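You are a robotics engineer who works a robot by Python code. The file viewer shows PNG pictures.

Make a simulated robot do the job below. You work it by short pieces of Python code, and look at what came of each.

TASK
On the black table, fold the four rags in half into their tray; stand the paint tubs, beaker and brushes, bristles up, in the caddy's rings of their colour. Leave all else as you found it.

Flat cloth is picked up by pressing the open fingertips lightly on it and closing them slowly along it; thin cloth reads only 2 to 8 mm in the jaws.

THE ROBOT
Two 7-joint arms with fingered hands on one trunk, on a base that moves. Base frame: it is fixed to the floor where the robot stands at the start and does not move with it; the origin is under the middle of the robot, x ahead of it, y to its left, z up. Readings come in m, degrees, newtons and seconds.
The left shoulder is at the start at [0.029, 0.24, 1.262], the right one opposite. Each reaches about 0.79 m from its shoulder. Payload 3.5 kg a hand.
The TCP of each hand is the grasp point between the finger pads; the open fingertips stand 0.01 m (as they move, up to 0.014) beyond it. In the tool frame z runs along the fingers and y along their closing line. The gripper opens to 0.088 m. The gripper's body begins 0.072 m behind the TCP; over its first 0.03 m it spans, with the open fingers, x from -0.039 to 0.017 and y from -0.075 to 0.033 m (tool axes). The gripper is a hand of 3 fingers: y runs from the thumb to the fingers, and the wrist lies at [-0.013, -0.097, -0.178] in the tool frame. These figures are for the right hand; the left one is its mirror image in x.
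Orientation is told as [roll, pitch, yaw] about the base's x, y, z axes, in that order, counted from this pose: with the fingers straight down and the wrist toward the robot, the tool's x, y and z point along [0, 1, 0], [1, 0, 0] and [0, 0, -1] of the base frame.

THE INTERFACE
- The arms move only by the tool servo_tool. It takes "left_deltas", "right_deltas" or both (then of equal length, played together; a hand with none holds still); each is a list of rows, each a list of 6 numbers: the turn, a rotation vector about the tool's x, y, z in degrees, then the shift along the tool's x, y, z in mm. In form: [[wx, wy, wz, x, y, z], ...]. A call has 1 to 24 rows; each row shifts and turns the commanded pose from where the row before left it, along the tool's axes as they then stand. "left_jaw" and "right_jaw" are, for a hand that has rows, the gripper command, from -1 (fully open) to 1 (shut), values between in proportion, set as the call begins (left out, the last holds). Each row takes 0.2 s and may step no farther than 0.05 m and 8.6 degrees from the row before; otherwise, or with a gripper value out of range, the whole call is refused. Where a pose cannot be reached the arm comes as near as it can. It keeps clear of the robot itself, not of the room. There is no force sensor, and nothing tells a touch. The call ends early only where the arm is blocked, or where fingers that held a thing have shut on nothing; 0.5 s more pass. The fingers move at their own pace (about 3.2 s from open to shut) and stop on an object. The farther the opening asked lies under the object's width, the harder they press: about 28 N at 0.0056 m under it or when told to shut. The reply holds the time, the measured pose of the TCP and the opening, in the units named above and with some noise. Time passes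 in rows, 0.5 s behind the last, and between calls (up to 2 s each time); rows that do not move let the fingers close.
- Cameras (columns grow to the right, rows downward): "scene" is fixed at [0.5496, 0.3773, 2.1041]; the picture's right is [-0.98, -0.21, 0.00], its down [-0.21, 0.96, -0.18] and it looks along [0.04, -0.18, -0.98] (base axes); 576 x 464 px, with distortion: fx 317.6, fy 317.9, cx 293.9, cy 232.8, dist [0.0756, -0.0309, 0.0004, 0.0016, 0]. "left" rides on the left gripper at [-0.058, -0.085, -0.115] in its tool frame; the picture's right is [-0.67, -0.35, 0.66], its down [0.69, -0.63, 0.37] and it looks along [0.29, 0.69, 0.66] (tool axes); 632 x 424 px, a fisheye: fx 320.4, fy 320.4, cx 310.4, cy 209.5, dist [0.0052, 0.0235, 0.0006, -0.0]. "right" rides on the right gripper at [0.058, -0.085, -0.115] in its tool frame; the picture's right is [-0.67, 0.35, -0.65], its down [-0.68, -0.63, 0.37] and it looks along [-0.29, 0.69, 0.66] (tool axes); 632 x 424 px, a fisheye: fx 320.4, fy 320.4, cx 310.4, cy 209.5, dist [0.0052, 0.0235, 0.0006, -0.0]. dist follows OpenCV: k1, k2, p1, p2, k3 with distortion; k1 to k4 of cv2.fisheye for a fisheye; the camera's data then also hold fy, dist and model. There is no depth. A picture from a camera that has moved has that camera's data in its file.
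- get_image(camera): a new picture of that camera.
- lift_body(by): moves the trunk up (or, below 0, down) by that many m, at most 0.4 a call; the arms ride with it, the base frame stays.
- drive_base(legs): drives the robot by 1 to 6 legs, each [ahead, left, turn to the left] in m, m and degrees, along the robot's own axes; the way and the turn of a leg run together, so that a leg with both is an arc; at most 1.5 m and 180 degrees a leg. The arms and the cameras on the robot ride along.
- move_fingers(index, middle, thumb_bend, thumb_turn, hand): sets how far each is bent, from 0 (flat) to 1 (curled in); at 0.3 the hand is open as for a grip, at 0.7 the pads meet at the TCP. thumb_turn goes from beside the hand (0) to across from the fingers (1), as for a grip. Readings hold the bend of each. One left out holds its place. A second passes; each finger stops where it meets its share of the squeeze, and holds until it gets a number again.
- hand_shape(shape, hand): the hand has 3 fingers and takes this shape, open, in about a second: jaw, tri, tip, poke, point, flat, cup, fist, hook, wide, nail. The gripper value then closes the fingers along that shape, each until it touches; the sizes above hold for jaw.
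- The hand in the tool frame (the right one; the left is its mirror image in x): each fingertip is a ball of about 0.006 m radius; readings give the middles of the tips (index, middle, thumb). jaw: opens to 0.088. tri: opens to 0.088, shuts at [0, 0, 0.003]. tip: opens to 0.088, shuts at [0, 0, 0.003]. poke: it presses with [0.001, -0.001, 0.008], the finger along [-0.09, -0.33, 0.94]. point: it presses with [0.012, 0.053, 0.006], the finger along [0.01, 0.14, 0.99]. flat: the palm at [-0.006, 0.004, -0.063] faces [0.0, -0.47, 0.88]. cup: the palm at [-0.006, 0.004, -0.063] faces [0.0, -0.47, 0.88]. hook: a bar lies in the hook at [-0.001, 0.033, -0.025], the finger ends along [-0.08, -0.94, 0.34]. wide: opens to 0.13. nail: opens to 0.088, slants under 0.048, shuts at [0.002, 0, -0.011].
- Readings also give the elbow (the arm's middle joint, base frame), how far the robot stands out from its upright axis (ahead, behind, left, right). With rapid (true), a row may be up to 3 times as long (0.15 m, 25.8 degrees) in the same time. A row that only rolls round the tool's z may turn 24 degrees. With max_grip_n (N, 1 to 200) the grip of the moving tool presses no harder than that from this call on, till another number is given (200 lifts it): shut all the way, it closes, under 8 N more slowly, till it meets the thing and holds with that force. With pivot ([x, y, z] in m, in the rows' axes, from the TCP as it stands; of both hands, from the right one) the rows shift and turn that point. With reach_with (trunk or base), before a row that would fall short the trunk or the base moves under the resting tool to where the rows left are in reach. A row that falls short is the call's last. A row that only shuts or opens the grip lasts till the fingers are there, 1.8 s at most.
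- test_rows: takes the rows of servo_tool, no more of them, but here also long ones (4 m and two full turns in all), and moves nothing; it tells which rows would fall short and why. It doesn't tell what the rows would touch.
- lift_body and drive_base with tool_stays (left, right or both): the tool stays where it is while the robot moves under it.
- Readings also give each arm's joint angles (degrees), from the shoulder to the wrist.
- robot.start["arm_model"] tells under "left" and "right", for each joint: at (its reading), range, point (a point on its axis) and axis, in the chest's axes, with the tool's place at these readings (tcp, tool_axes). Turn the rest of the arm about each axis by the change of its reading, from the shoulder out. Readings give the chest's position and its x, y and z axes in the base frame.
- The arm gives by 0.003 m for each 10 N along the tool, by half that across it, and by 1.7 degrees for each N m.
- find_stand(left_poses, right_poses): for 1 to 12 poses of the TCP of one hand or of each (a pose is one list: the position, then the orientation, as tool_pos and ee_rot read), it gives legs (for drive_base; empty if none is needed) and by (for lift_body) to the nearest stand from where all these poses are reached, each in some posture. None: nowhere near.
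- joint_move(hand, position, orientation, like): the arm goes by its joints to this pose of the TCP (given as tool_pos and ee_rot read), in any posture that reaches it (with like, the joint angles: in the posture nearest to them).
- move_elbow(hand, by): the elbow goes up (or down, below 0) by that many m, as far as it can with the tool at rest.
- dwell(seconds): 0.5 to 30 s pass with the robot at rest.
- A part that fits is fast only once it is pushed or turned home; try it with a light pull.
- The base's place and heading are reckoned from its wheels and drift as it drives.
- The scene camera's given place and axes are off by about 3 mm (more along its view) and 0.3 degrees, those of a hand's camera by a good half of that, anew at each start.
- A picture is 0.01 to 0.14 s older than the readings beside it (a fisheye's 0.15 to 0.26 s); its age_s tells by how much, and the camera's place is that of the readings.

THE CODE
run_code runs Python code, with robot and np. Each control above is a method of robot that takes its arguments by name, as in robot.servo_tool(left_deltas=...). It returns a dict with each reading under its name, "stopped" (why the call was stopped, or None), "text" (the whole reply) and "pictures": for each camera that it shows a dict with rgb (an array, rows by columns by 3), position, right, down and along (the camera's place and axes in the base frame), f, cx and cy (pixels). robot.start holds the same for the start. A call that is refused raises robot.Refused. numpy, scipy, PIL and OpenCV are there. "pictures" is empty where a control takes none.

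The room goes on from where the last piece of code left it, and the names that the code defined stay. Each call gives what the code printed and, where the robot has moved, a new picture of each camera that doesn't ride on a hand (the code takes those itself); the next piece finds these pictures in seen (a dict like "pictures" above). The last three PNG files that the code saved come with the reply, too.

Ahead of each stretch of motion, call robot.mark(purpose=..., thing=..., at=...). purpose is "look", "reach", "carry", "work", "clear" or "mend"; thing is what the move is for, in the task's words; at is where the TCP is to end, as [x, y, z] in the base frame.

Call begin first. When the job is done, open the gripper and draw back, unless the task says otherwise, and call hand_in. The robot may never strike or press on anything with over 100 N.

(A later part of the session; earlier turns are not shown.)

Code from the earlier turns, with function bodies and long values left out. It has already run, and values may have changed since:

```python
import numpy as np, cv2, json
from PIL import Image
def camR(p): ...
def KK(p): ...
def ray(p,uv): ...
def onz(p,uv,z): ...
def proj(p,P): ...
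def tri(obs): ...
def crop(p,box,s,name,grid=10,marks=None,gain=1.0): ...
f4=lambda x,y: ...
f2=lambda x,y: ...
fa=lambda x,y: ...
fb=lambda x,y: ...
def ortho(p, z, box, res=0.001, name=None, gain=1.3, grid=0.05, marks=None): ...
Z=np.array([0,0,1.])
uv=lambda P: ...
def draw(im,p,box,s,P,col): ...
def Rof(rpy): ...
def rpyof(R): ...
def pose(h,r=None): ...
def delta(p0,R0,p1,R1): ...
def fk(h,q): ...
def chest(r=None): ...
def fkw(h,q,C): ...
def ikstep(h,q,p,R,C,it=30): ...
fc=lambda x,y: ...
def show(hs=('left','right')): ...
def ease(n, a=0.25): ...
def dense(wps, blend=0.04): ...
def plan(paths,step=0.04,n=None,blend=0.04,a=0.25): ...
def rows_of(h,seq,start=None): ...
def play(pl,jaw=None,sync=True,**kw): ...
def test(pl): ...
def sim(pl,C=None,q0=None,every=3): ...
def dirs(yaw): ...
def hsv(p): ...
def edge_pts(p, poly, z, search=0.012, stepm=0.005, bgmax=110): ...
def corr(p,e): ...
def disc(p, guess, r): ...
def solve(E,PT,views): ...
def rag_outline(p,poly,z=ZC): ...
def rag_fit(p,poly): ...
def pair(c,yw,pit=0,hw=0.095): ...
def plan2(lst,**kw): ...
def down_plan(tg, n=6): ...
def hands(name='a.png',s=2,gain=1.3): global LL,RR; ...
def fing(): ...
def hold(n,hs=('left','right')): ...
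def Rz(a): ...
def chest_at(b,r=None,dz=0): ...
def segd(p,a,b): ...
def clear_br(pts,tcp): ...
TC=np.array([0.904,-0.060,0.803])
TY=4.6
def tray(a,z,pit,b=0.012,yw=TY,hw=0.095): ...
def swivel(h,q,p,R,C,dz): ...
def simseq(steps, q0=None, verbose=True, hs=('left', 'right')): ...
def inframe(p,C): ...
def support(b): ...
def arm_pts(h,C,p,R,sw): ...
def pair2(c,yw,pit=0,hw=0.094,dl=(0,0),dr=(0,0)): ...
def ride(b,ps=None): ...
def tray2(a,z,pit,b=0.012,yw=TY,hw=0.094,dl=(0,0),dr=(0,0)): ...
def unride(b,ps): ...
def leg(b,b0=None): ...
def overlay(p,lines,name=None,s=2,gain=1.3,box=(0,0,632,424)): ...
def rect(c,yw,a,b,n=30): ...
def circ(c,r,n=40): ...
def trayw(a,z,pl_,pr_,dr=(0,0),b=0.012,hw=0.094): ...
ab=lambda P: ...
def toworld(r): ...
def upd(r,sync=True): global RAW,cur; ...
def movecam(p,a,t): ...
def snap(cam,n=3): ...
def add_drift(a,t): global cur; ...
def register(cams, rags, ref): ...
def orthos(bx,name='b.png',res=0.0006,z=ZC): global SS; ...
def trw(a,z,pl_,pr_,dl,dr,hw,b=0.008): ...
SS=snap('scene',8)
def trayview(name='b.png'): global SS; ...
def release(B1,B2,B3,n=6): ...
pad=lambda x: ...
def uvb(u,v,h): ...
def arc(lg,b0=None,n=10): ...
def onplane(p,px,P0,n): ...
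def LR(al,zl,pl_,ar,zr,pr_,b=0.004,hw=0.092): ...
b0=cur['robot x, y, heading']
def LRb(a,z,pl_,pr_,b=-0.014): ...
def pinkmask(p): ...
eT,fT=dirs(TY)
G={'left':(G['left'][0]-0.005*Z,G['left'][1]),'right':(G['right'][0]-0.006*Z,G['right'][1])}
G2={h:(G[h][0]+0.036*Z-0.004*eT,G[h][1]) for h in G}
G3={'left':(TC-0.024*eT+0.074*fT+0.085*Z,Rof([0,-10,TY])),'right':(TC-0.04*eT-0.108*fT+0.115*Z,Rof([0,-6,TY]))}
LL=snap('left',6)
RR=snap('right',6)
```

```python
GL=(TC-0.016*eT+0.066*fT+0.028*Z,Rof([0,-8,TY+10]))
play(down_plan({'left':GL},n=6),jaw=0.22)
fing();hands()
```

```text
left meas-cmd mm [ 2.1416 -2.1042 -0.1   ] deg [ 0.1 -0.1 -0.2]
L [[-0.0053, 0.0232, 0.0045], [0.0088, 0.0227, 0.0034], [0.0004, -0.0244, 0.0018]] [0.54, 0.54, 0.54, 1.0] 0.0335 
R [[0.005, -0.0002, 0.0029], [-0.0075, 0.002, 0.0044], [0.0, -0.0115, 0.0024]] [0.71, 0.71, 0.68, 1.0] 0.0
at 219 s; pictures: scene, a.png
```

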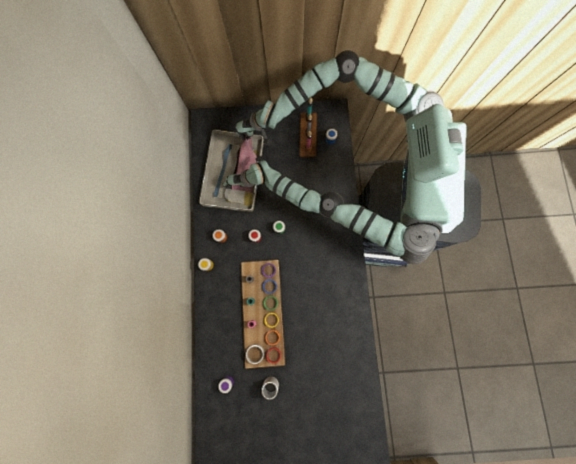

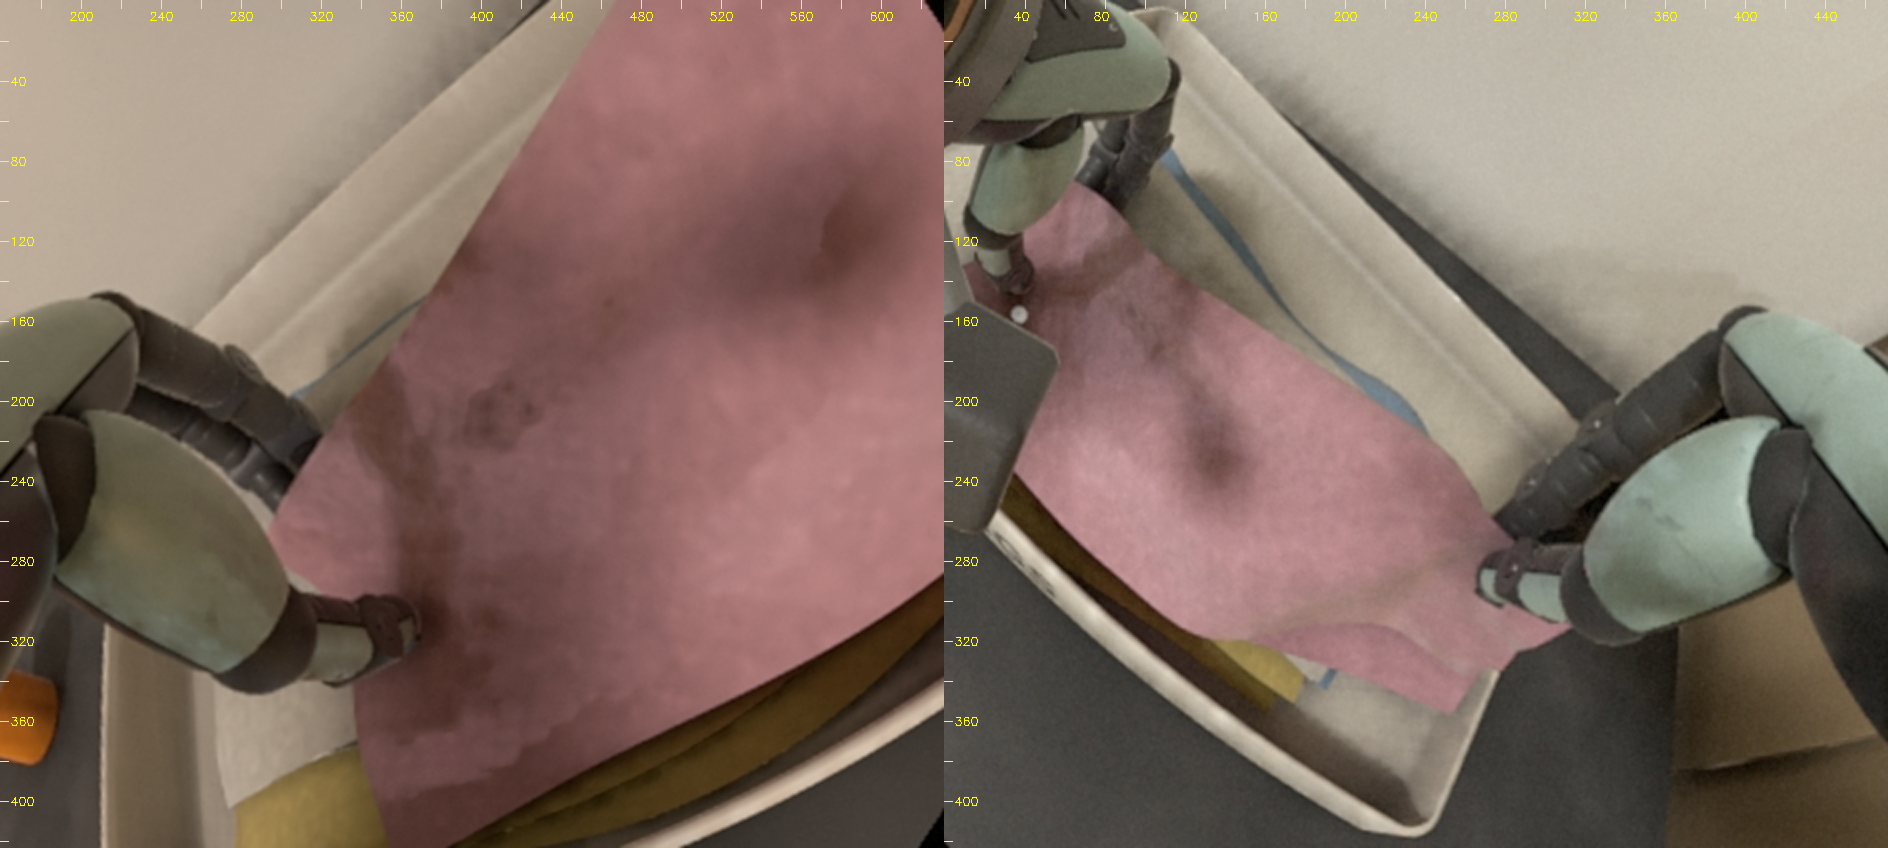

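```python
show(('left',))
play(hold(1,('left',)),jaw=1,max_grip_n=17);fing()
GL2=(TC-0.034*eT+0.074*fT+0.065*Z,Rof([0,-11,TY+3]))
pl=plan({'left':[GL2]},step=0.013);sim(pl,every=1)
play(pl);fing();hands();show(('left',))
```

```text
left [0.8849, 0.0024, 0.8309] [0.1, -8.1, 14.34] gap 0.0335 elb [0.487, 0.064, 1.042] q [97.5, 1.5, -55.7, 10.2, 50.6, -57.4, 65.9]
t 218.7 base [0.1225, -0.0887, np.float64(5.34)] chest [0.1661, -0.0867, 1.0772] pitch 13.5 [-0.159, 0.296] [0.82, 0.26, 0.31, 0.39]
left meas-cmd mm [ 2.2416 -1.9042 -0.1   ] deg [ 0.2 -0.  -0.2]
L [[-0.005, 0.0021, 0.0039], [0.0106, -0.0011, 0.0041], [-0.0005, -0.0079, 0.003]] [0.7, 0.72, 0.7, 1.0] 0.0 
R [[0.005, -0.0002, 0.0029], [-0.0075, 0.002, 0.0044], [0.0, -0.0115, 0.0024]] [0.71, 0.71, 0.68, 1.0] 0.0
left 0 tcp [0.88  0.005 0.836] elb [ 0.291 -0.043  1.319] v -0.126 q [ 170.  -11.   42.    2.  148.  -43. -106.] err 1.2541
left 1 tcp [0.876 0.007 0.845] elb [0.433 0.083 1.283] v -0.046 q [ 143.    9.   78.    9.  164. -164.   -5.] err 1.1759
left 2 tcp [0.871 0.009 0.854] elb [0.218 0.365 1.313] v 0.286 q [ 170.   80.   -1.    2.   74.  -89. -140.] err 1.2156
left 3 tcp [0.867 0.01  0.863] elb [ 0.307 -0.022  1.329] v -0.11 q [ 170.    3.  -74.    2.   11.   60. -125.] err 1.2637
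left 4 tcp [0.864 0.011 0.868] elb [ 0.417 -0.016  0.95 ] v -0.137 q [  90.  -23. -147.    2. -110.  142. -172.] err 0.4984
left meas-cmd mm [-0.0748 -0.7349  0.1   ] deg [ 0.4 -0.1  0.1]
L [[-0.005, 0.0021, 0.0039], [0.0106, -0.0011, 0.0041], [-0.0005, -0.0079, 0.003]] [0.7, 0.72, 0.7, 1.0] 0.0 
R [[0.005, -0.0002, 0.0029], [-0.0075, 0.002, 0.0044], [0.0, -0.0115, 0.0024]] [0.71, 0.71, 0.68, 1.0] 0.0
left [0.8641, 0.0103, 0.8681] [0.4, -11.2, 7.64] gap 0.0 elb [0.496, 0.174, 1.022] q [89.1, 20.9, -57.8, 53.0, 52.4, -74.6, 78.6]
t 222.6 base [0.1225, -0.0887, np.float64(5.34)] chest [0.1665, -0.0864, 1.0766] pitch 13.5 [-0.159, 0.296] [0.78, 0.26, 0.31, 0.38]
at 223 s; pictures: scene, a.png
```

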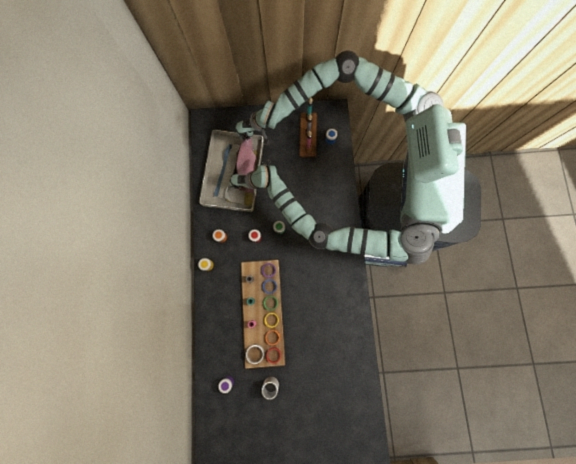

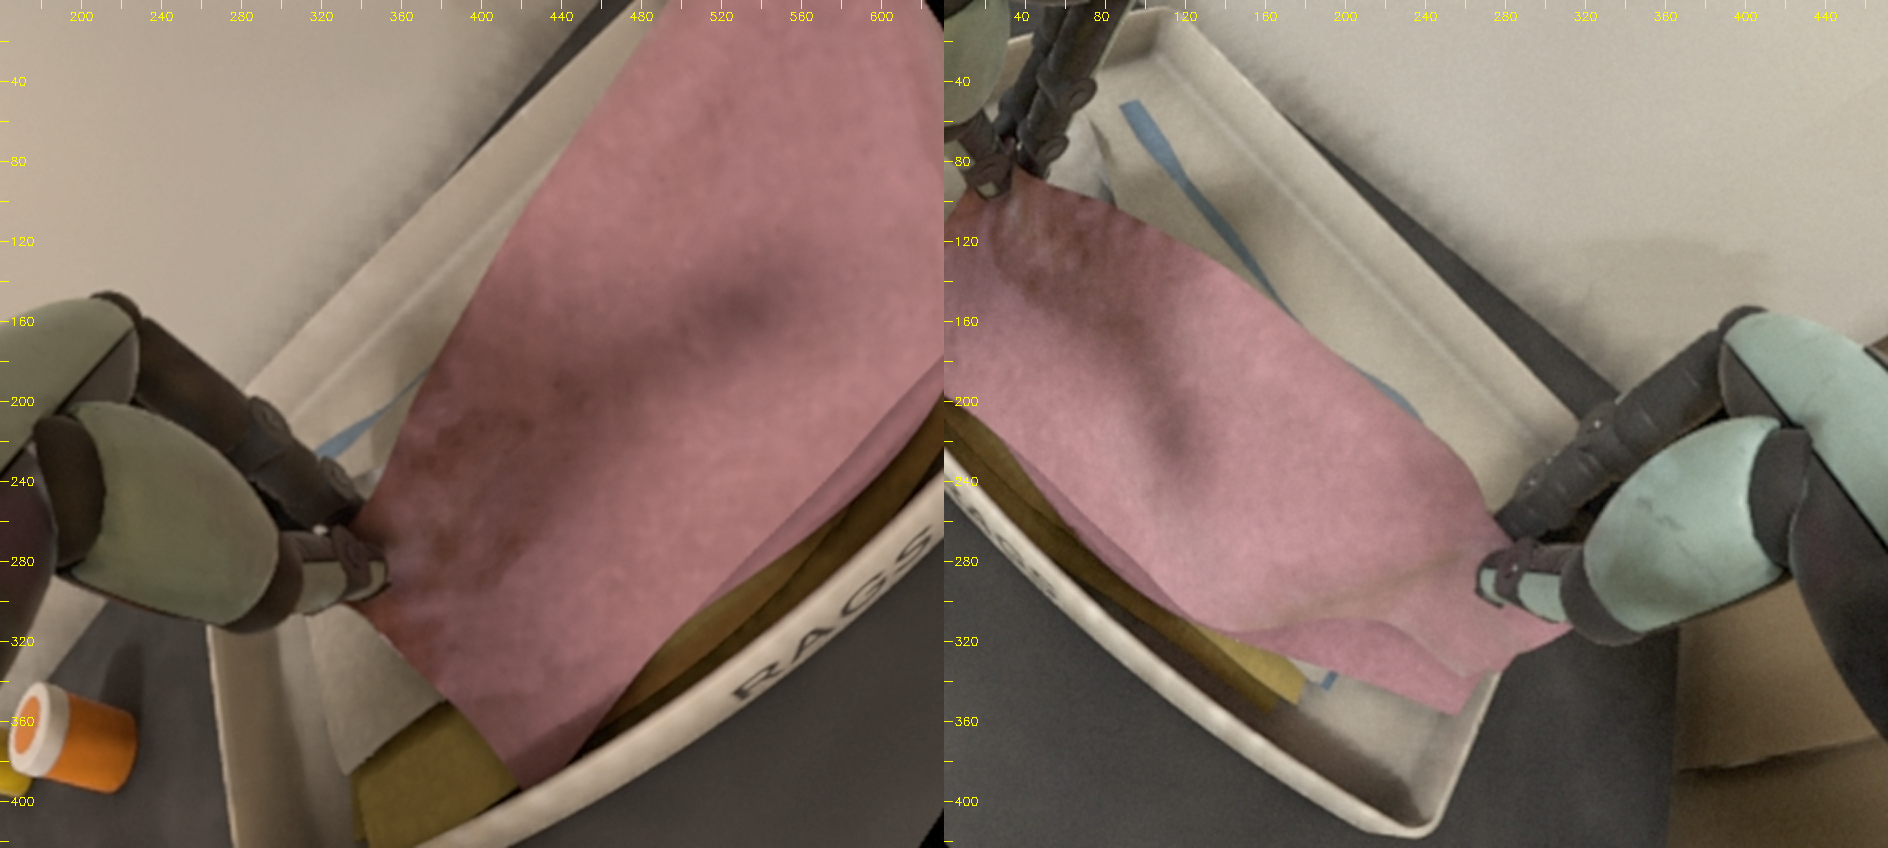

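```python
robot.mark(purpose='work',thing='fold the pink rag in half into the tray',at=[float(x) for x in TC+np.array([0.0,0,0.05])])
Hg=LR(-0.04,0.19,-10,-0.04,0.19,-6,b=0.0,hw=0.1)
pl=plan2([Hg],step=0.028);sim(pl,every=6)
play(pl);fing();hands();trayview()
```

```text
left 0 tcp [0.863 0.014 0.88 ] elb [0.501 0.178 1.025] v 0.025 q [ 90.  22. -57.  54.  54. -75.  78.] err 0.0002
left 5 tcp [0.856 0.036 0.993] elb [0.504 0.202 1.077] v 0.047 q [ 97.  28. -50.  59.  67. -87.  72.] err 0.0002
right 0 tcp [ 0.873 -0.17   0.925] elb [ 0.538 -0.356  1.174] v -0.497 q [ 117.   44. -113.   67.   95.  -47.   73.] err 0.0001
right 5 tcp [ 0.872 -0.163  0.993] elb [ 0.529 -0.352  1.201] v -0.491 q [ 122.   45. -109.   64.  104.  -55.   67.] err 0.0001
left meas-cmd mm [-0.109  -0.0699 -0.3   ] deg [ 0.  -0.3  0.1]
right meas-cmd mm [-0.0487 -2.1142  0.1   ] deg [ 0.  -0.2  0.1]
L [[-0.005, 0.0021, 0.0039], [0.0106, -0.0011, 0.0041], [-0.0005, -0.0079, 0.003]] [0.7, 0.72, 0.7, 1.0] 0.0 
R [[0.005, -0.0002, 0.0029], [-0.0075, 0.002, 0.0044], [0.0, -0.0115, 0.0024]] [0.71, 0.71, 0.68, 1.0] 0.0
at 226 s; pictures: scene, a.png, b.png
```

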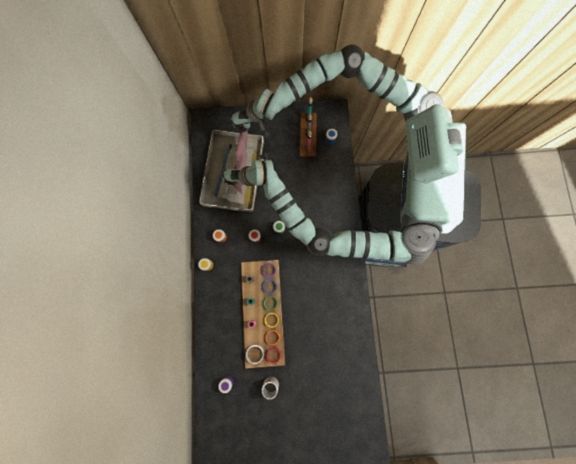

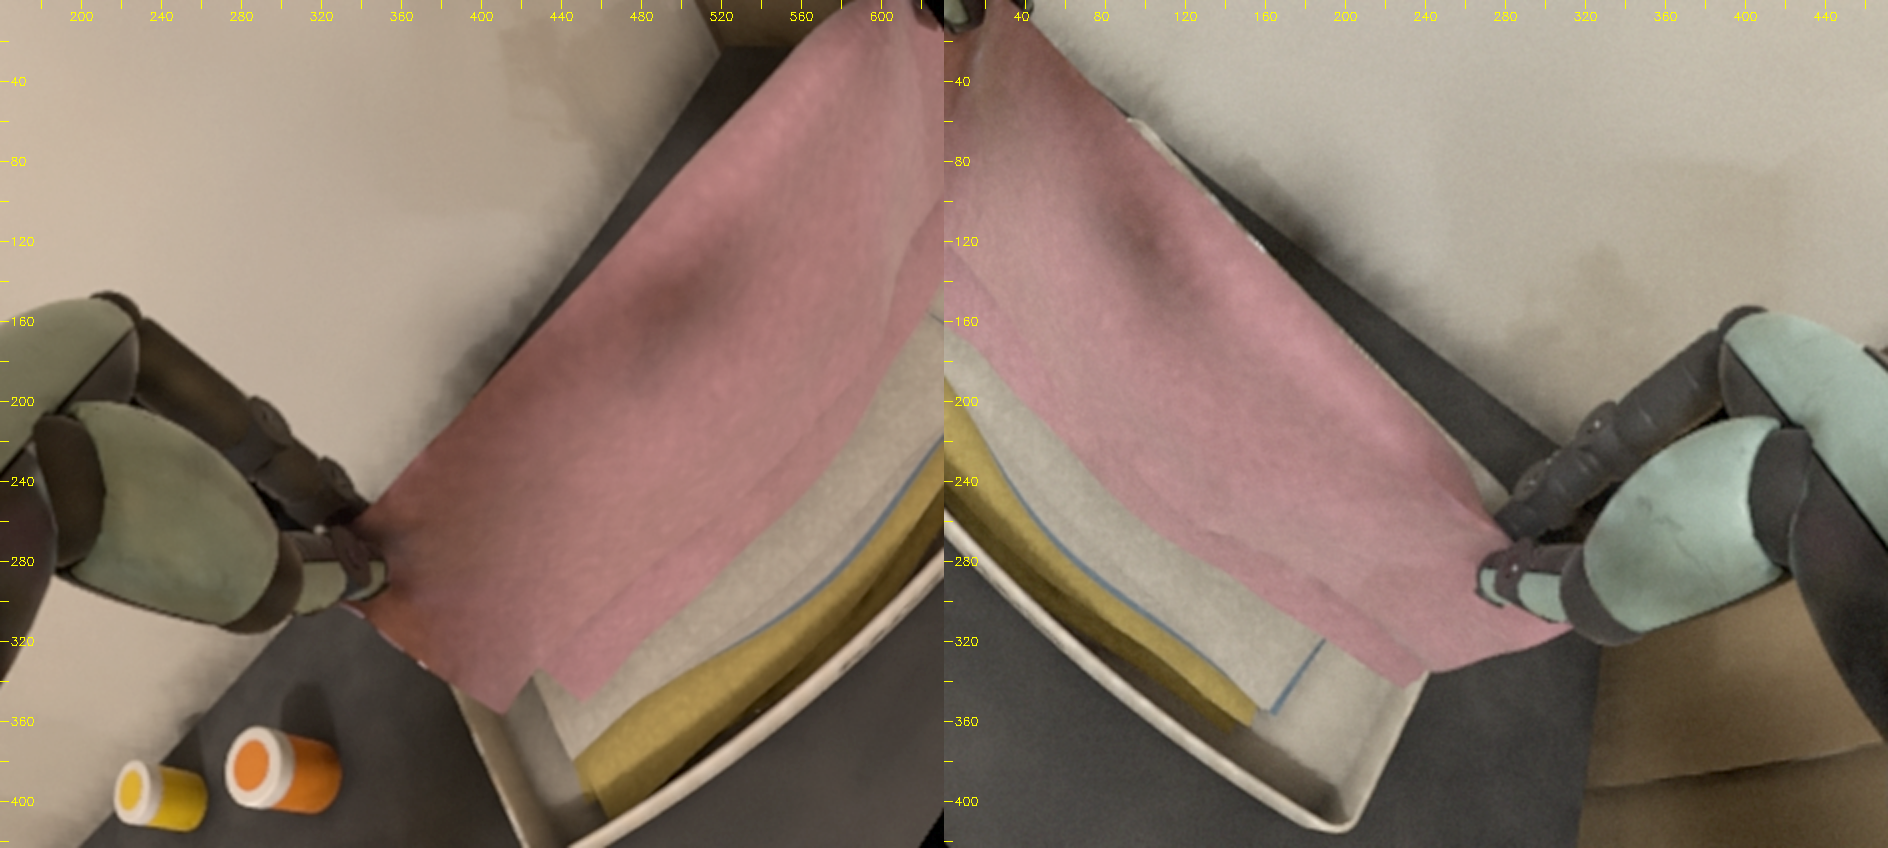

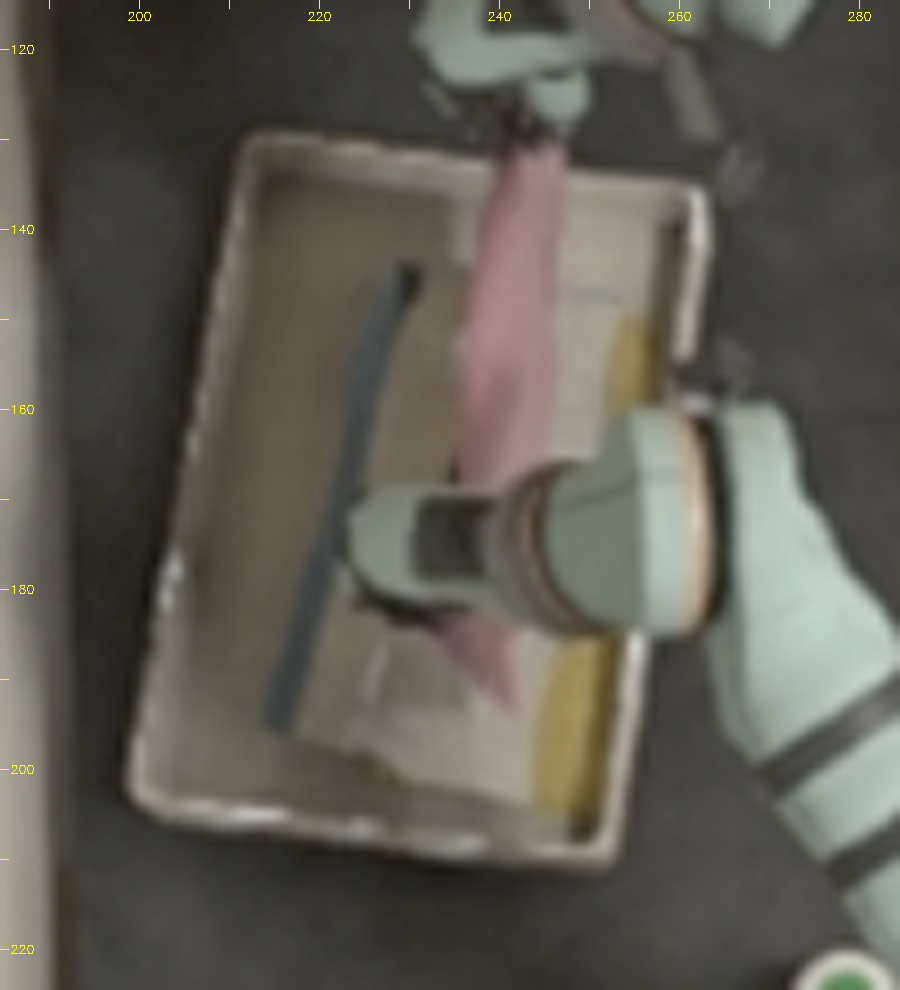

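```python
LL=snap('left',6);RR=snap('right',6)
X,e=tri([(LL,(411,355)),(SS,(241.7,193.7))]);print('nearL',ab(X),e)
for nm,p,px in [('farL',LL,(452,349)),('farR',RR,(229,343)),('nearR?',RR,(300,318)),('nearmid',RR,(128,264)),('nearmid L',LL,(560,222)),('farmid L',LL,(560,241)),('farmidR',RR,(100,256))]:
    print(nm,[ (z,ab(np.array(onz(p,px,0.803+z)).reshape(-1,3)[0])[0][:2].round(3)) for z in (0.03,0.045,0.06,0.08,0.1,0.12)])
def enh(p,box,s):
    im=crop(p,box,s,None,gain=1.0,grid=10).astype(np.float32);bl=cv2.GaussianBlur(im,(0,0),25);sm=cv2.GaussianBlur(im,(0,0),2)
    return np.clip(bl+3*(sm-bl),0,255).astype(np.uint8)
Image.fromarray(np.hstack([enh(LL,(380,60,632,370),3),enh(RR,(0,60,330,370),3)])).save('a.png')
```

```text
nearL [[-0.067  0.118  0.101]] [0.004867222069435531, 0.00486722206943555]
farL [(0.03, array([-0.049,  0.11 ])), (0.045, array([-0.055,  0.106])), (0.06, array([-0.06 ,  0.102])), (0.08, array([-0.067,  0.097])), (0.1, array([-0.075,  0.092])), (0.12, array([-0.082,  0.087]))]
farR [(0.03, array([-0.024, -0.159])), (0.045, array([-0.031, -0.152])), (0.06, array([-0.037, -0.146])), (0.08, array([-0.046, -0.137])), (0.1, array([-0.054, -0.128])), (0.12, array([-0.063, -0.12 ]))]
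nearR? [(0.03, array([ 0.053, -0.224])), (0.045, array([ 0.042, -0.214])), (0.06, array([ 0.031, -0.204])), (0.08, array([ 0.017, -0.19 ])), (0.1, array([ 0.003, -0.176])), (0.12, array([-0.012, -0.163]))]
nearmid [(0.03, array([-0.027, -0.041])), (0.045, array([-0.033, -0.041])), (0.06, array([-0.039, -0.041])), (0.08, array([-0.048, -0.041])), (0.1, array([-0.056, -0.041])), (0.12, array([-0.065, -0.041]))]
nearmid L [(0.03, array([-0.028, -0.024])), (0.045, array([-0.035, -0.02 ])), (0.06, array([-0.041, -0.016])), (0.08, array([-0.05 , -0.011])), (0.1, array([-0.059, -0.006])), (0.12, array([-0.068, -0.   ]))]
farmid L [(0.03, array([-0.04 , -0.013])), (0.045, array([-0.046, -0.009])), (0.06, array([-0.052, -0.006])), (0.08, array([-0.06 , -0.001])), (0.1, array([-0.068,  0.003])), (0.12, array([-0.076,  0.008]))]
farmidR [(0.03, array([-0.039, -0.018])), (0.045, array([-0.045, -0.02 ])), (0.06, array([-0.05 , -0.021])), (0.08, array([-0.058, -0.023])), (0.1, array([-0.065, -0.025])), (0.12, array([-0.073, -0.026]))]
at 226 s; pictures: a.png
```

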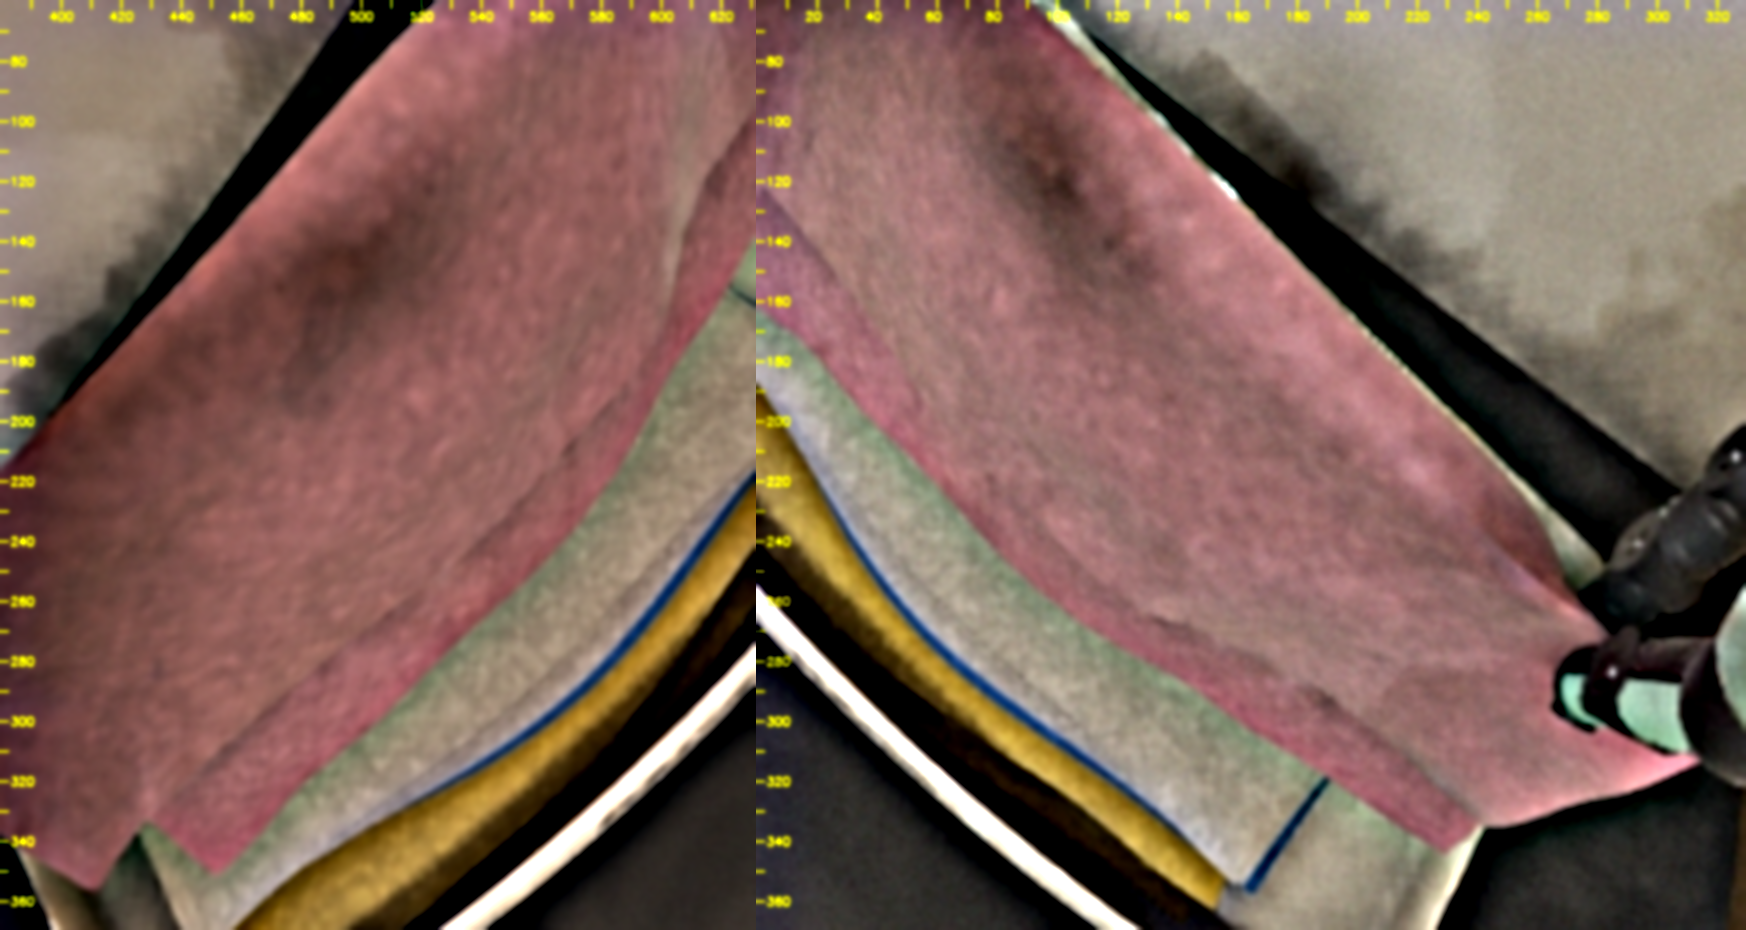

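```python
def LQ(al,zl,pl_,ar,zr,pr_): return LR(al,zl,pl_,ar,zr,pr_,b=0.004,hw=0.1)
P1=LQ(-0.052,0.15,-15,-0.066,0.15,-10)
P2=LQ(-0.04,0.122,-19,-0.054,0.122,-14)
P3=LQ(-0.036,0.096,-22,-0.05,0.096,-17)
P4=LQ(0.008,0.084,-28,0.004,0.084,-20)
P5=LQ(0.043,0.053,-35,0.043,0.053,-25)
P6=LQ(0.052,0.056,-38,0.052,0.056,-28)
simseq([(str(i+1),b0,p) for i,p in enumerate([P1,P2,P3,P4,P5,P6])]);
```

```text
1 l elb [0.496 0.231 1.045] wr [0.704 0.041 1.1  ] q [ 90.  32. -54.  71.  59. -84.  80.] brush 0.234 err 0.000 minz 1.045 minv 0.051
1 r elb [ 0.524 -0.372  1.203] wr [ 0.721 -0.184  1.111] q [ 122.   49. -114.   79.   85.  -49.   87.] brush 0.111 err 0.000 minz 1.200 minv -0.508
2 l elb [0.493 0.231 1.028] wr [0.706 0.041 1.062] q [ 87.  31. -56.  70.  50. -77.  81.] brush 0.220 err 0.000 minz 1.028 minv 0.077
2 r elb [ 0.532 -0.368  1.184] wr [ 0.722 -0.183  1.074] q [ 119.   47. -115.   79.   73.  -46.   96.] brush 0.085 err 0.000 minz 1.184 minv -0.508
3 l elb [0.489 0.232 1.011] wr [0.703 0.041 1.028] q [ 84.  31. -58.  70.  42. -72.  83.] brush 0.210 err 0.000 minz 1.011 minv 0.078
3 r elb [ 0.537 -0.368  1.165] wr [ 0.719 -0.184  1.041] q [ 115.   46. -114.   80.   62.  -46.  105.] brush 0.061 err 0.000 minz 1.165 minv -0.509
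4 l elb [0.495 0.203 1.01 ] wr [0.734 0.043 0.999] q [ 86.  25. -61.  55.  31. -57.  82.] brush 0.211 err 0.000 minz 1.010 minv 0.050
4 r elb [ 0.549 -0.334  1.131] wr [ 0.765 -0.18   1.021] q [ 110.   38. -114.   61.   62.  -37.   96.] brush 0.064 err 0.000 minz 1.131 minv -0.506
5 l elb [0.496 0.154 1.   ] wr [0.757 0.045 0.946] q [ 87.  16. -65.  34.  13. -38.  89.] brush 0.220 err 0.000 minz 1.000 minv 0.003
5 r elb [ 0.553 -0.298  1.078] wr [ 0.793 -0.178  0.976] q [ 103.   29. -114.   42.   56.  -29.   94.] brush 0.036 err 0.000 minz 1.078 minv -0.476
6 l elb [0.496 0.138 1.001] wr [0.761 0.046 0.94 ] q [ 88.  13. -66.  27.   5. -34.  94.] brush 0.230 err 0.000 minz 1.000 minv -0.012
6 r elb [ 0.552 -0.293  1.07 ] wr [ 0.796 -0.178  0.971] q [ 101.   27. -113.   38.   50.  -27.   98.] brush 0.030 err 0.000 minz 1.070 minv -0.445
at 226 s; pictures: none, as the robot has not moved
```

```python
P3h=LQ(-0.037,0.104,-21,-0.051,0.104,-16)
play(plan2([P1,P2,P3h],step=0.018,blend=0.01));hands();trayview()
```

```text
left meas-cmd mm [-0.1982  0.1469 -0.9   ] deg [0.3 0.1 0.1]
right meas-cmd mm [-0.4437 -1.6636  0.7   ] deg [0.3 0.2 0. ]
at 228 s; pictures: scene, a.png, b.png
```

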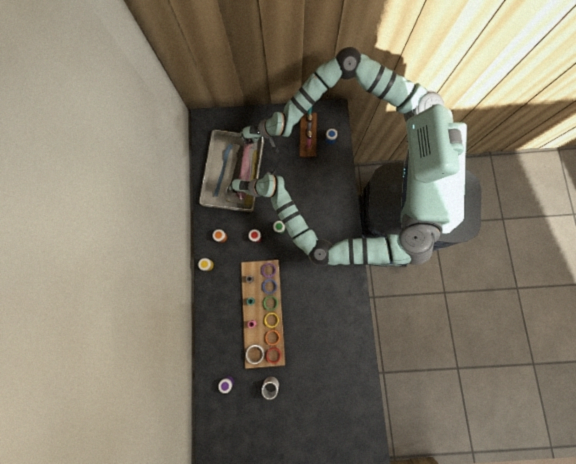

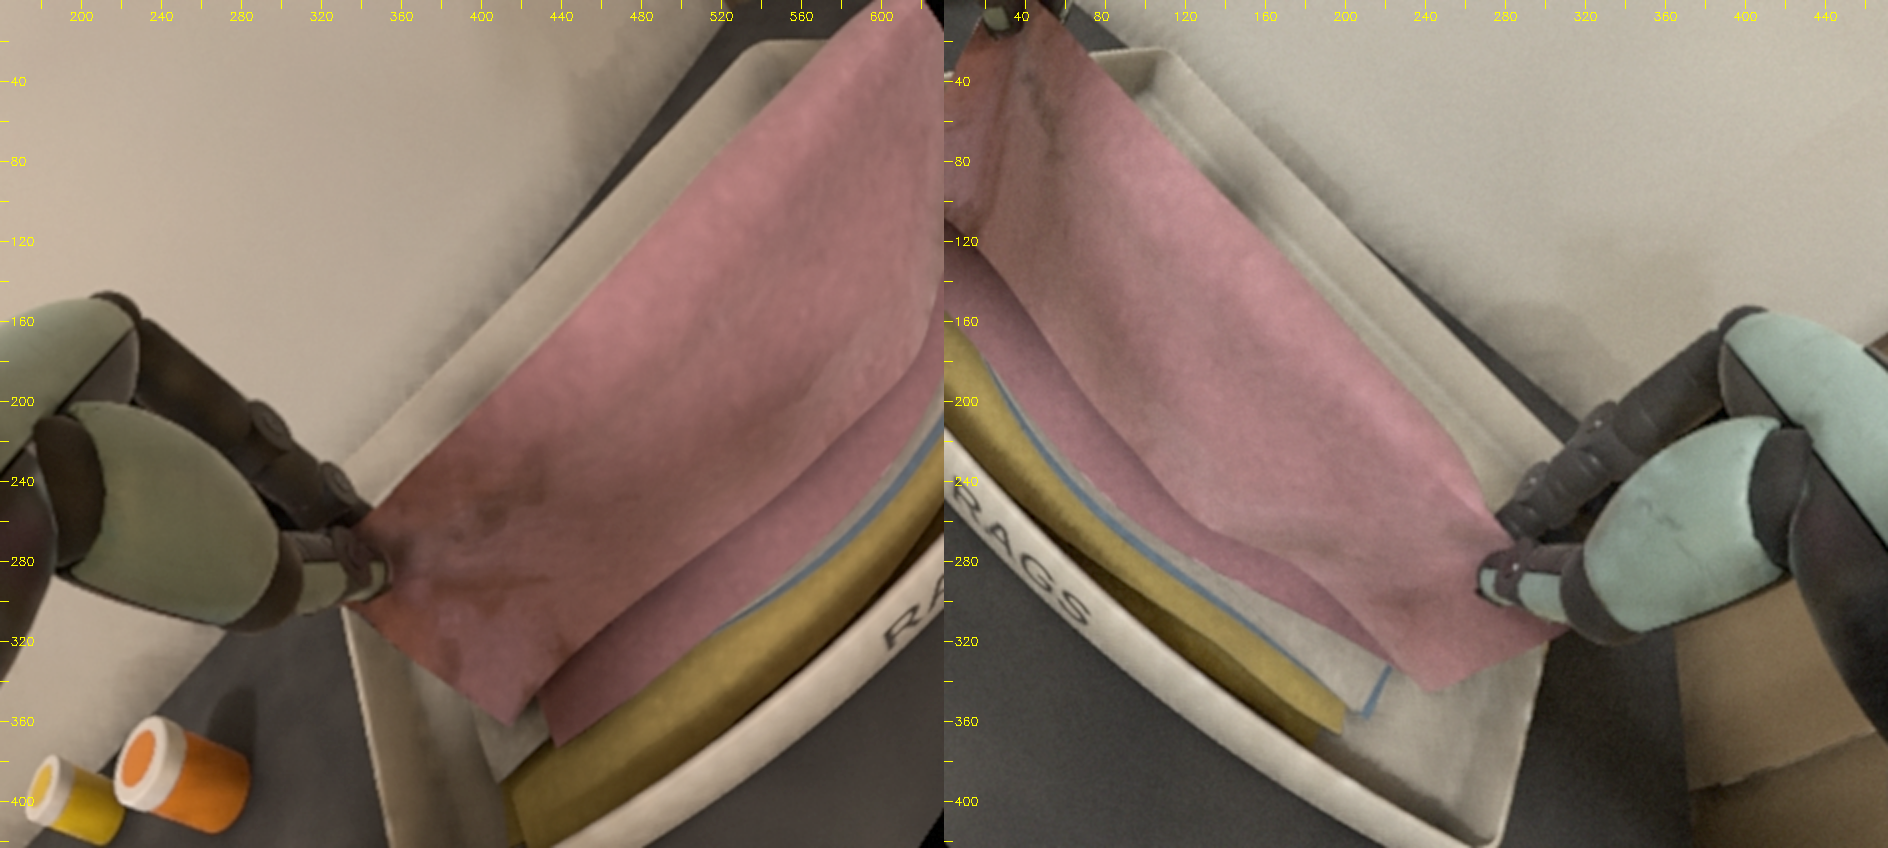

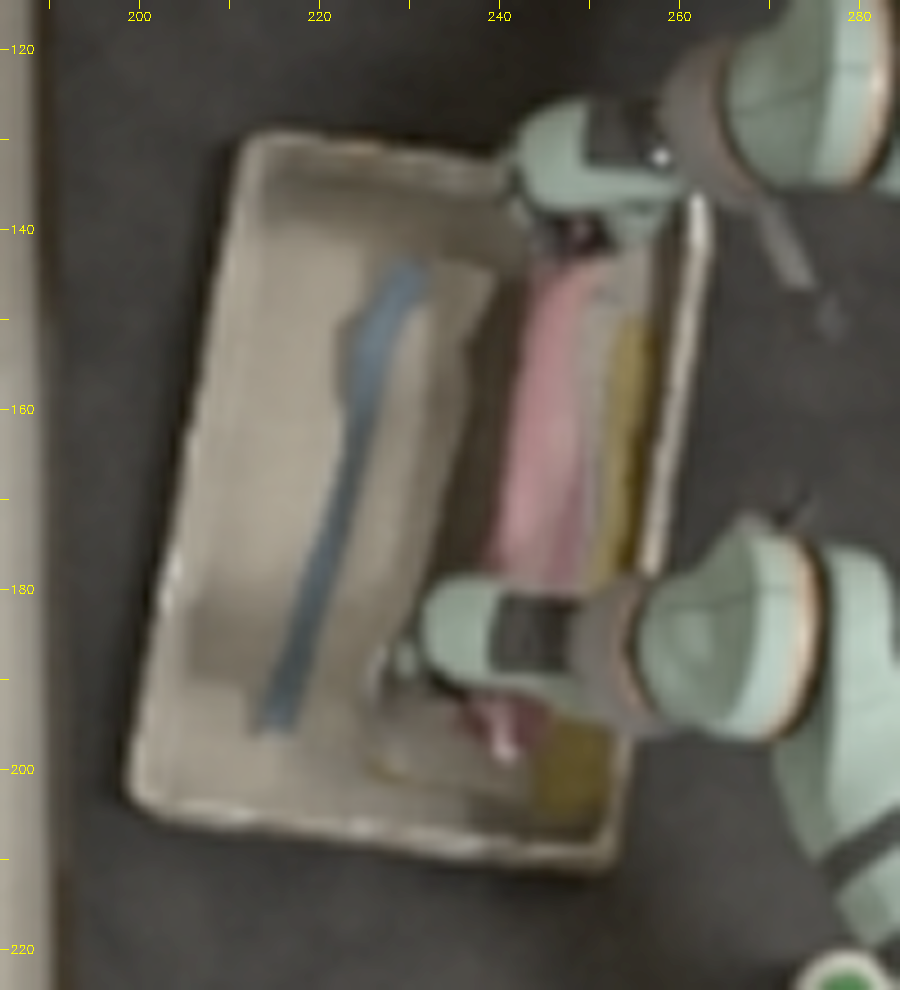

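```python
X,e=tri([(LL,(414,362)),(SS,(241,199))]);print('nearL',ab(X),e)
for nm,p,px,zs in [('farL',LL,(438,373),(0.012,0.016)),('far1',LL,(520,310),(0.014,)),('far2',RR,(75,246),(0.014,)),('far3',RR,(150,291),(0.014,)),('far4',RR,(218,327),(0.012,)),
 ('nearR',RR,(246,345),(0.012,0.02,0.028)),('n1',RR,(120,255),(0.016,0.024)),('n2',RR,(180,285),(0.016,0.024)),('n3',LL,(520,270),(0.016,0.024)),('nL',LL,(414,362),(0.016,0.024))]:
    print(nm,[ (z,ab(np.array(onz(p,px,0.803+z)).reshape(-1,3)[0])[0][:2].round(3)) for z in zs])
```

```text
nearL [[-0.054  0.118  0.019]] [0.001382520498605786, 0.0013825204986060928]
farL [(0.012, array([-0.065,  0.109])), (0.016, array([-0.067,  0.108]))]
far1 [(0.014, array([-0.066,  0.051]))]
far2 [(0.014, array([-0.07 , -0.004]))]
far3 [(0.014, array([-0.057, -0.058]))]
far4 [(0.012, array([-0.044, -0.111]))]
nearR [(0.012, array([-0.042, -0.137])), (0.02, array([-0.048, -0.133])), (0.028, array([-0.053, -0.129]))]
n1 [(0.016, array([-0.053, -0.029])), (0.024, array([-0.058, -0.029]))]
n2 [(0.016, array([-0.039, -0.072])), (0.024, array([-0.045, -0.07 ]))]
n3 [(0.016, array([-0.047,  0.037])), (0.024, array([-0.052,  0.037]))]
nL [(0.016, array([-0.051,  0.119])), (0.024, array([-0.056,  0.116]))]
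at 228 s; pictures: none, as the robot has not moved
```

```python
P3=LQ(-0.031,0.099,-22,-0.04,0.098,-17)
P4=LQ(0.012,0.083,-29,0.012,0.082,-21)
P5=LQ(0.043,0.054,-35,0.046,0.054,-26)
play(plan2([P3,P4,P5],step=0.015,blend=0.02));hands();trayview()
```

```text
left meas-cmd mm [ 1.0783 -0.6023 -0.2   ] deg [ 0.1 -0.1 -0. ]
right meas-cmd mm [ 0.45   -1.9096  1.4   ] deg [0.2 0.1 0.1]
at 231 s; pictures: scene, a.png, b.png
```

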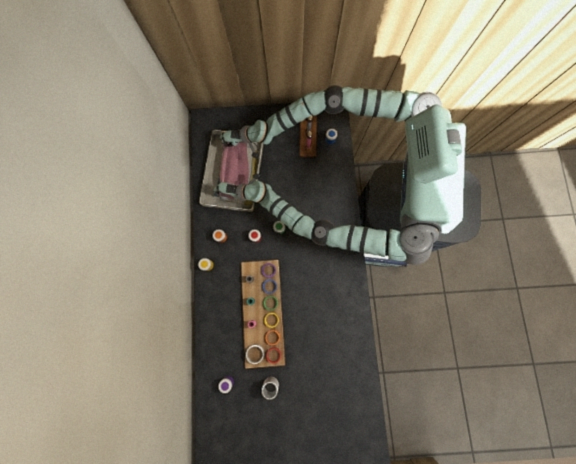

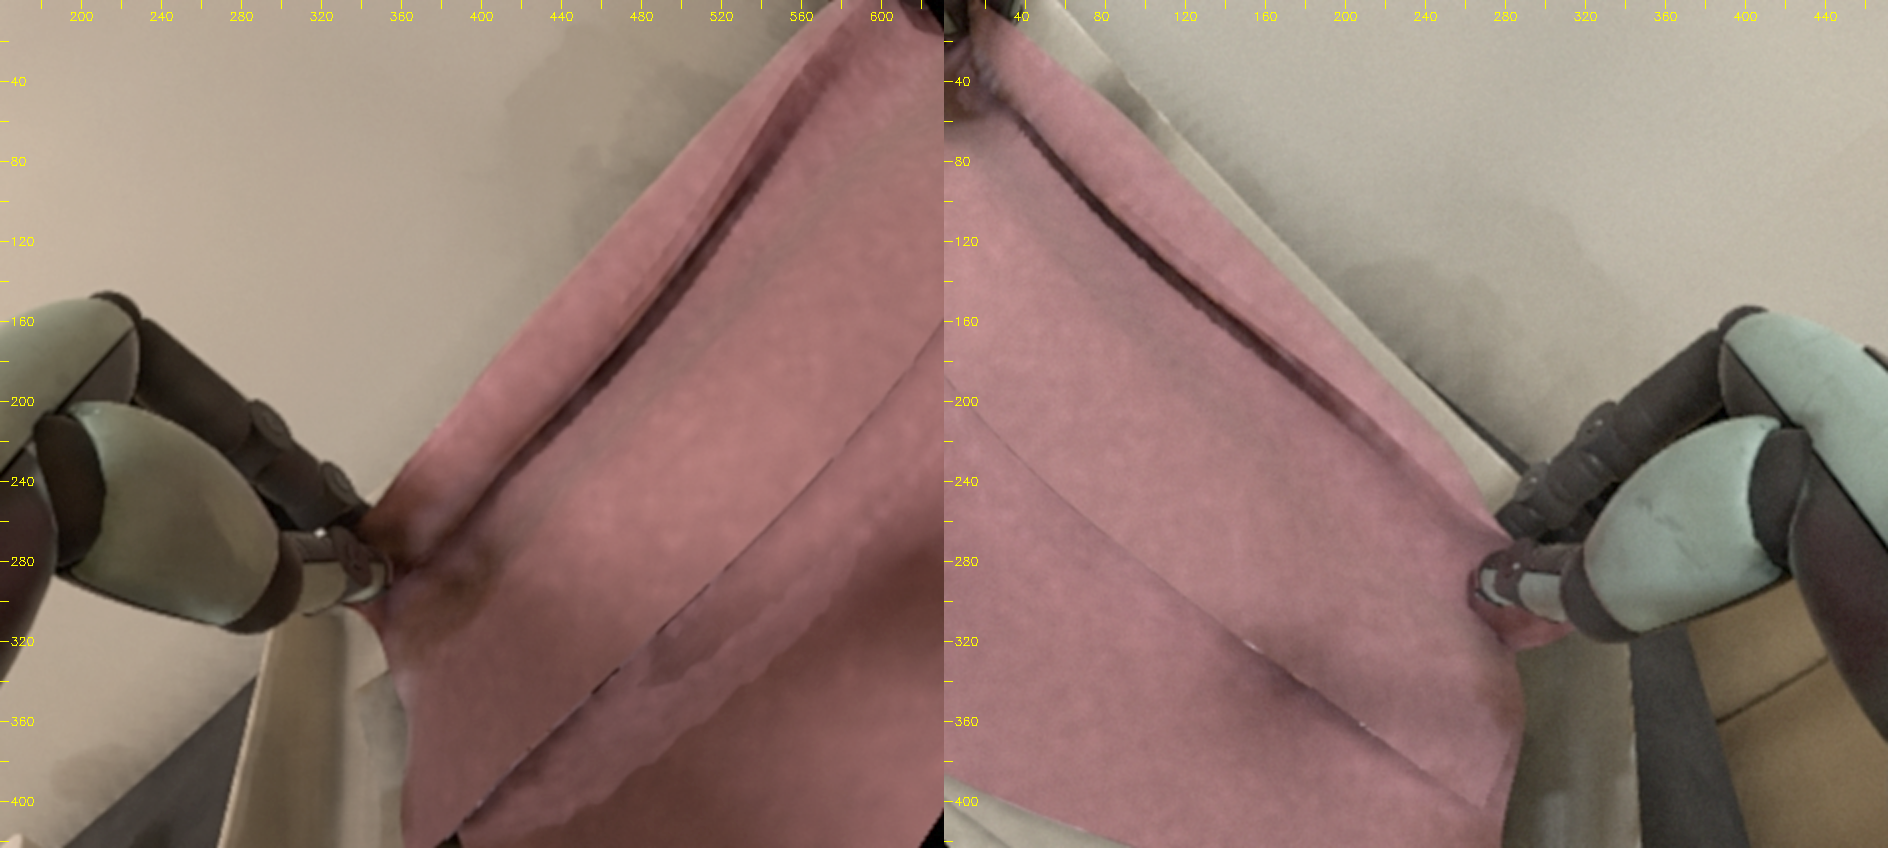

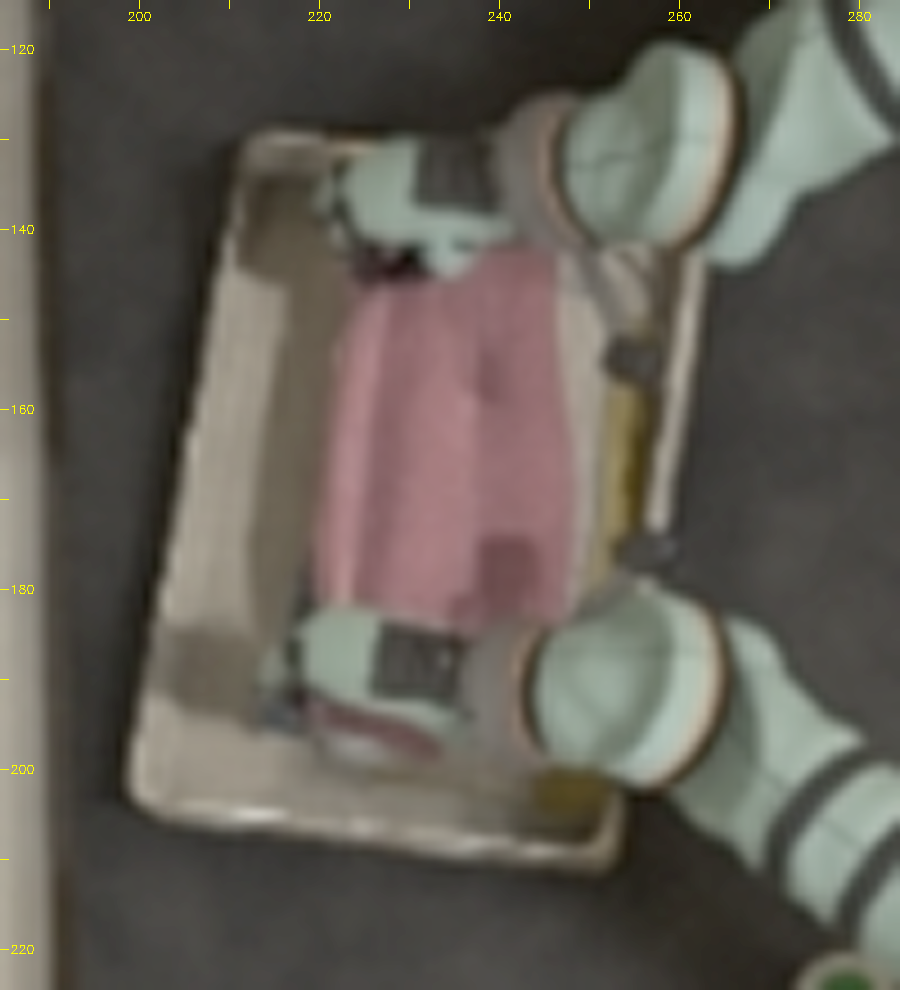

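```python
LL=snap('left',6);RR=snap('right',6)
for nm,p,px,zs in [('topL',LL,(385,416),(0.02,0.028,0.036)),('t1',LL,(500,305),(0.02,0.028,0.036)),('t2',LL,(600,200),(0.02,0.028,0.036)),('t2r',RR,(60,252),(0.02,0.028,0.036)),('t3',RR,(160,330),(0.02,0.028,0.036)),('topR',RR,(269,402),(0.02,0.028,0.036)),
 ('botmid',SS,(248.3,168),(0.014,)),('botR',SS,(246,143),(0.008,)),('bot2',SS,(247,182),(0.014,)),('topS',SS,(237.5,165),(0.028,)),('fold',SS,(220,170),(0.045,)),('valley',SS,(224.5,170),(0.04,)),('valley',LL,(480,155),(0.03,0.04,0.05))]:
    print(nm,[ (z,ab(np.array(onz(p,px,0.803+z)).reshape(-1,3)[0])[0][:2].round(3)) for z in zs])
Image.fromarray(np.hstack([enh(LL,(330,100,632,424),3),enh(RR,(0,100,330,424),3)])).save('a.png')
```

```text
topL [(0.02, array([-0.021,  0.105])), (0.028, array([-0.028,  0.099])), (0.036, array([-0.035,  0.093]))]
t1 [(0.02, array([-0.009,  0.053])), (0.028, array([-0.017,  0.053])), (0.036, array([-0.026,  0.052]))]
t2 [(0.02, array([-0.008,  0.005])), (0.028, array([-0.016,  0.01 ])), (0.036, array([-0.024,  0.014]))]
t2r [(0.02, array([-0.008, -0.015])), (0.028, array([-0.014, -0.016])), (0.036, array([-0.02 , -0.018]))]
t3 [(0.02, array([-0.005, -0.063])), (0.028, array([-0.011, -0.061])), (0.036, array([-0.017, -0.059]))]
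topR [(0.02, array([-0.004, -0.123])), (0.028, array([-0.01 , -0.116])), (0.036, array([-0.016, -0.11 ]))]
botmid [(0.014, array([-0.064, -0.021]))]
botR [(0.008, array([-0.036, -0.134]))]
bot2 [(0.014, array([-0.068,  0.041]))]
topS [(0.028, array([-0.02 , -0.023]))]
fold [(0.045, array([0.044, 0.015]))]
valley [(0.04, array([0.027, 0.01 ]))]
valley [(0.03, array([0.069, 0.012])), (0.04, array([0.046, 0.017])), (0.05, array([0.023, 0.023]))]
at 231 s; pictures: a.png
```

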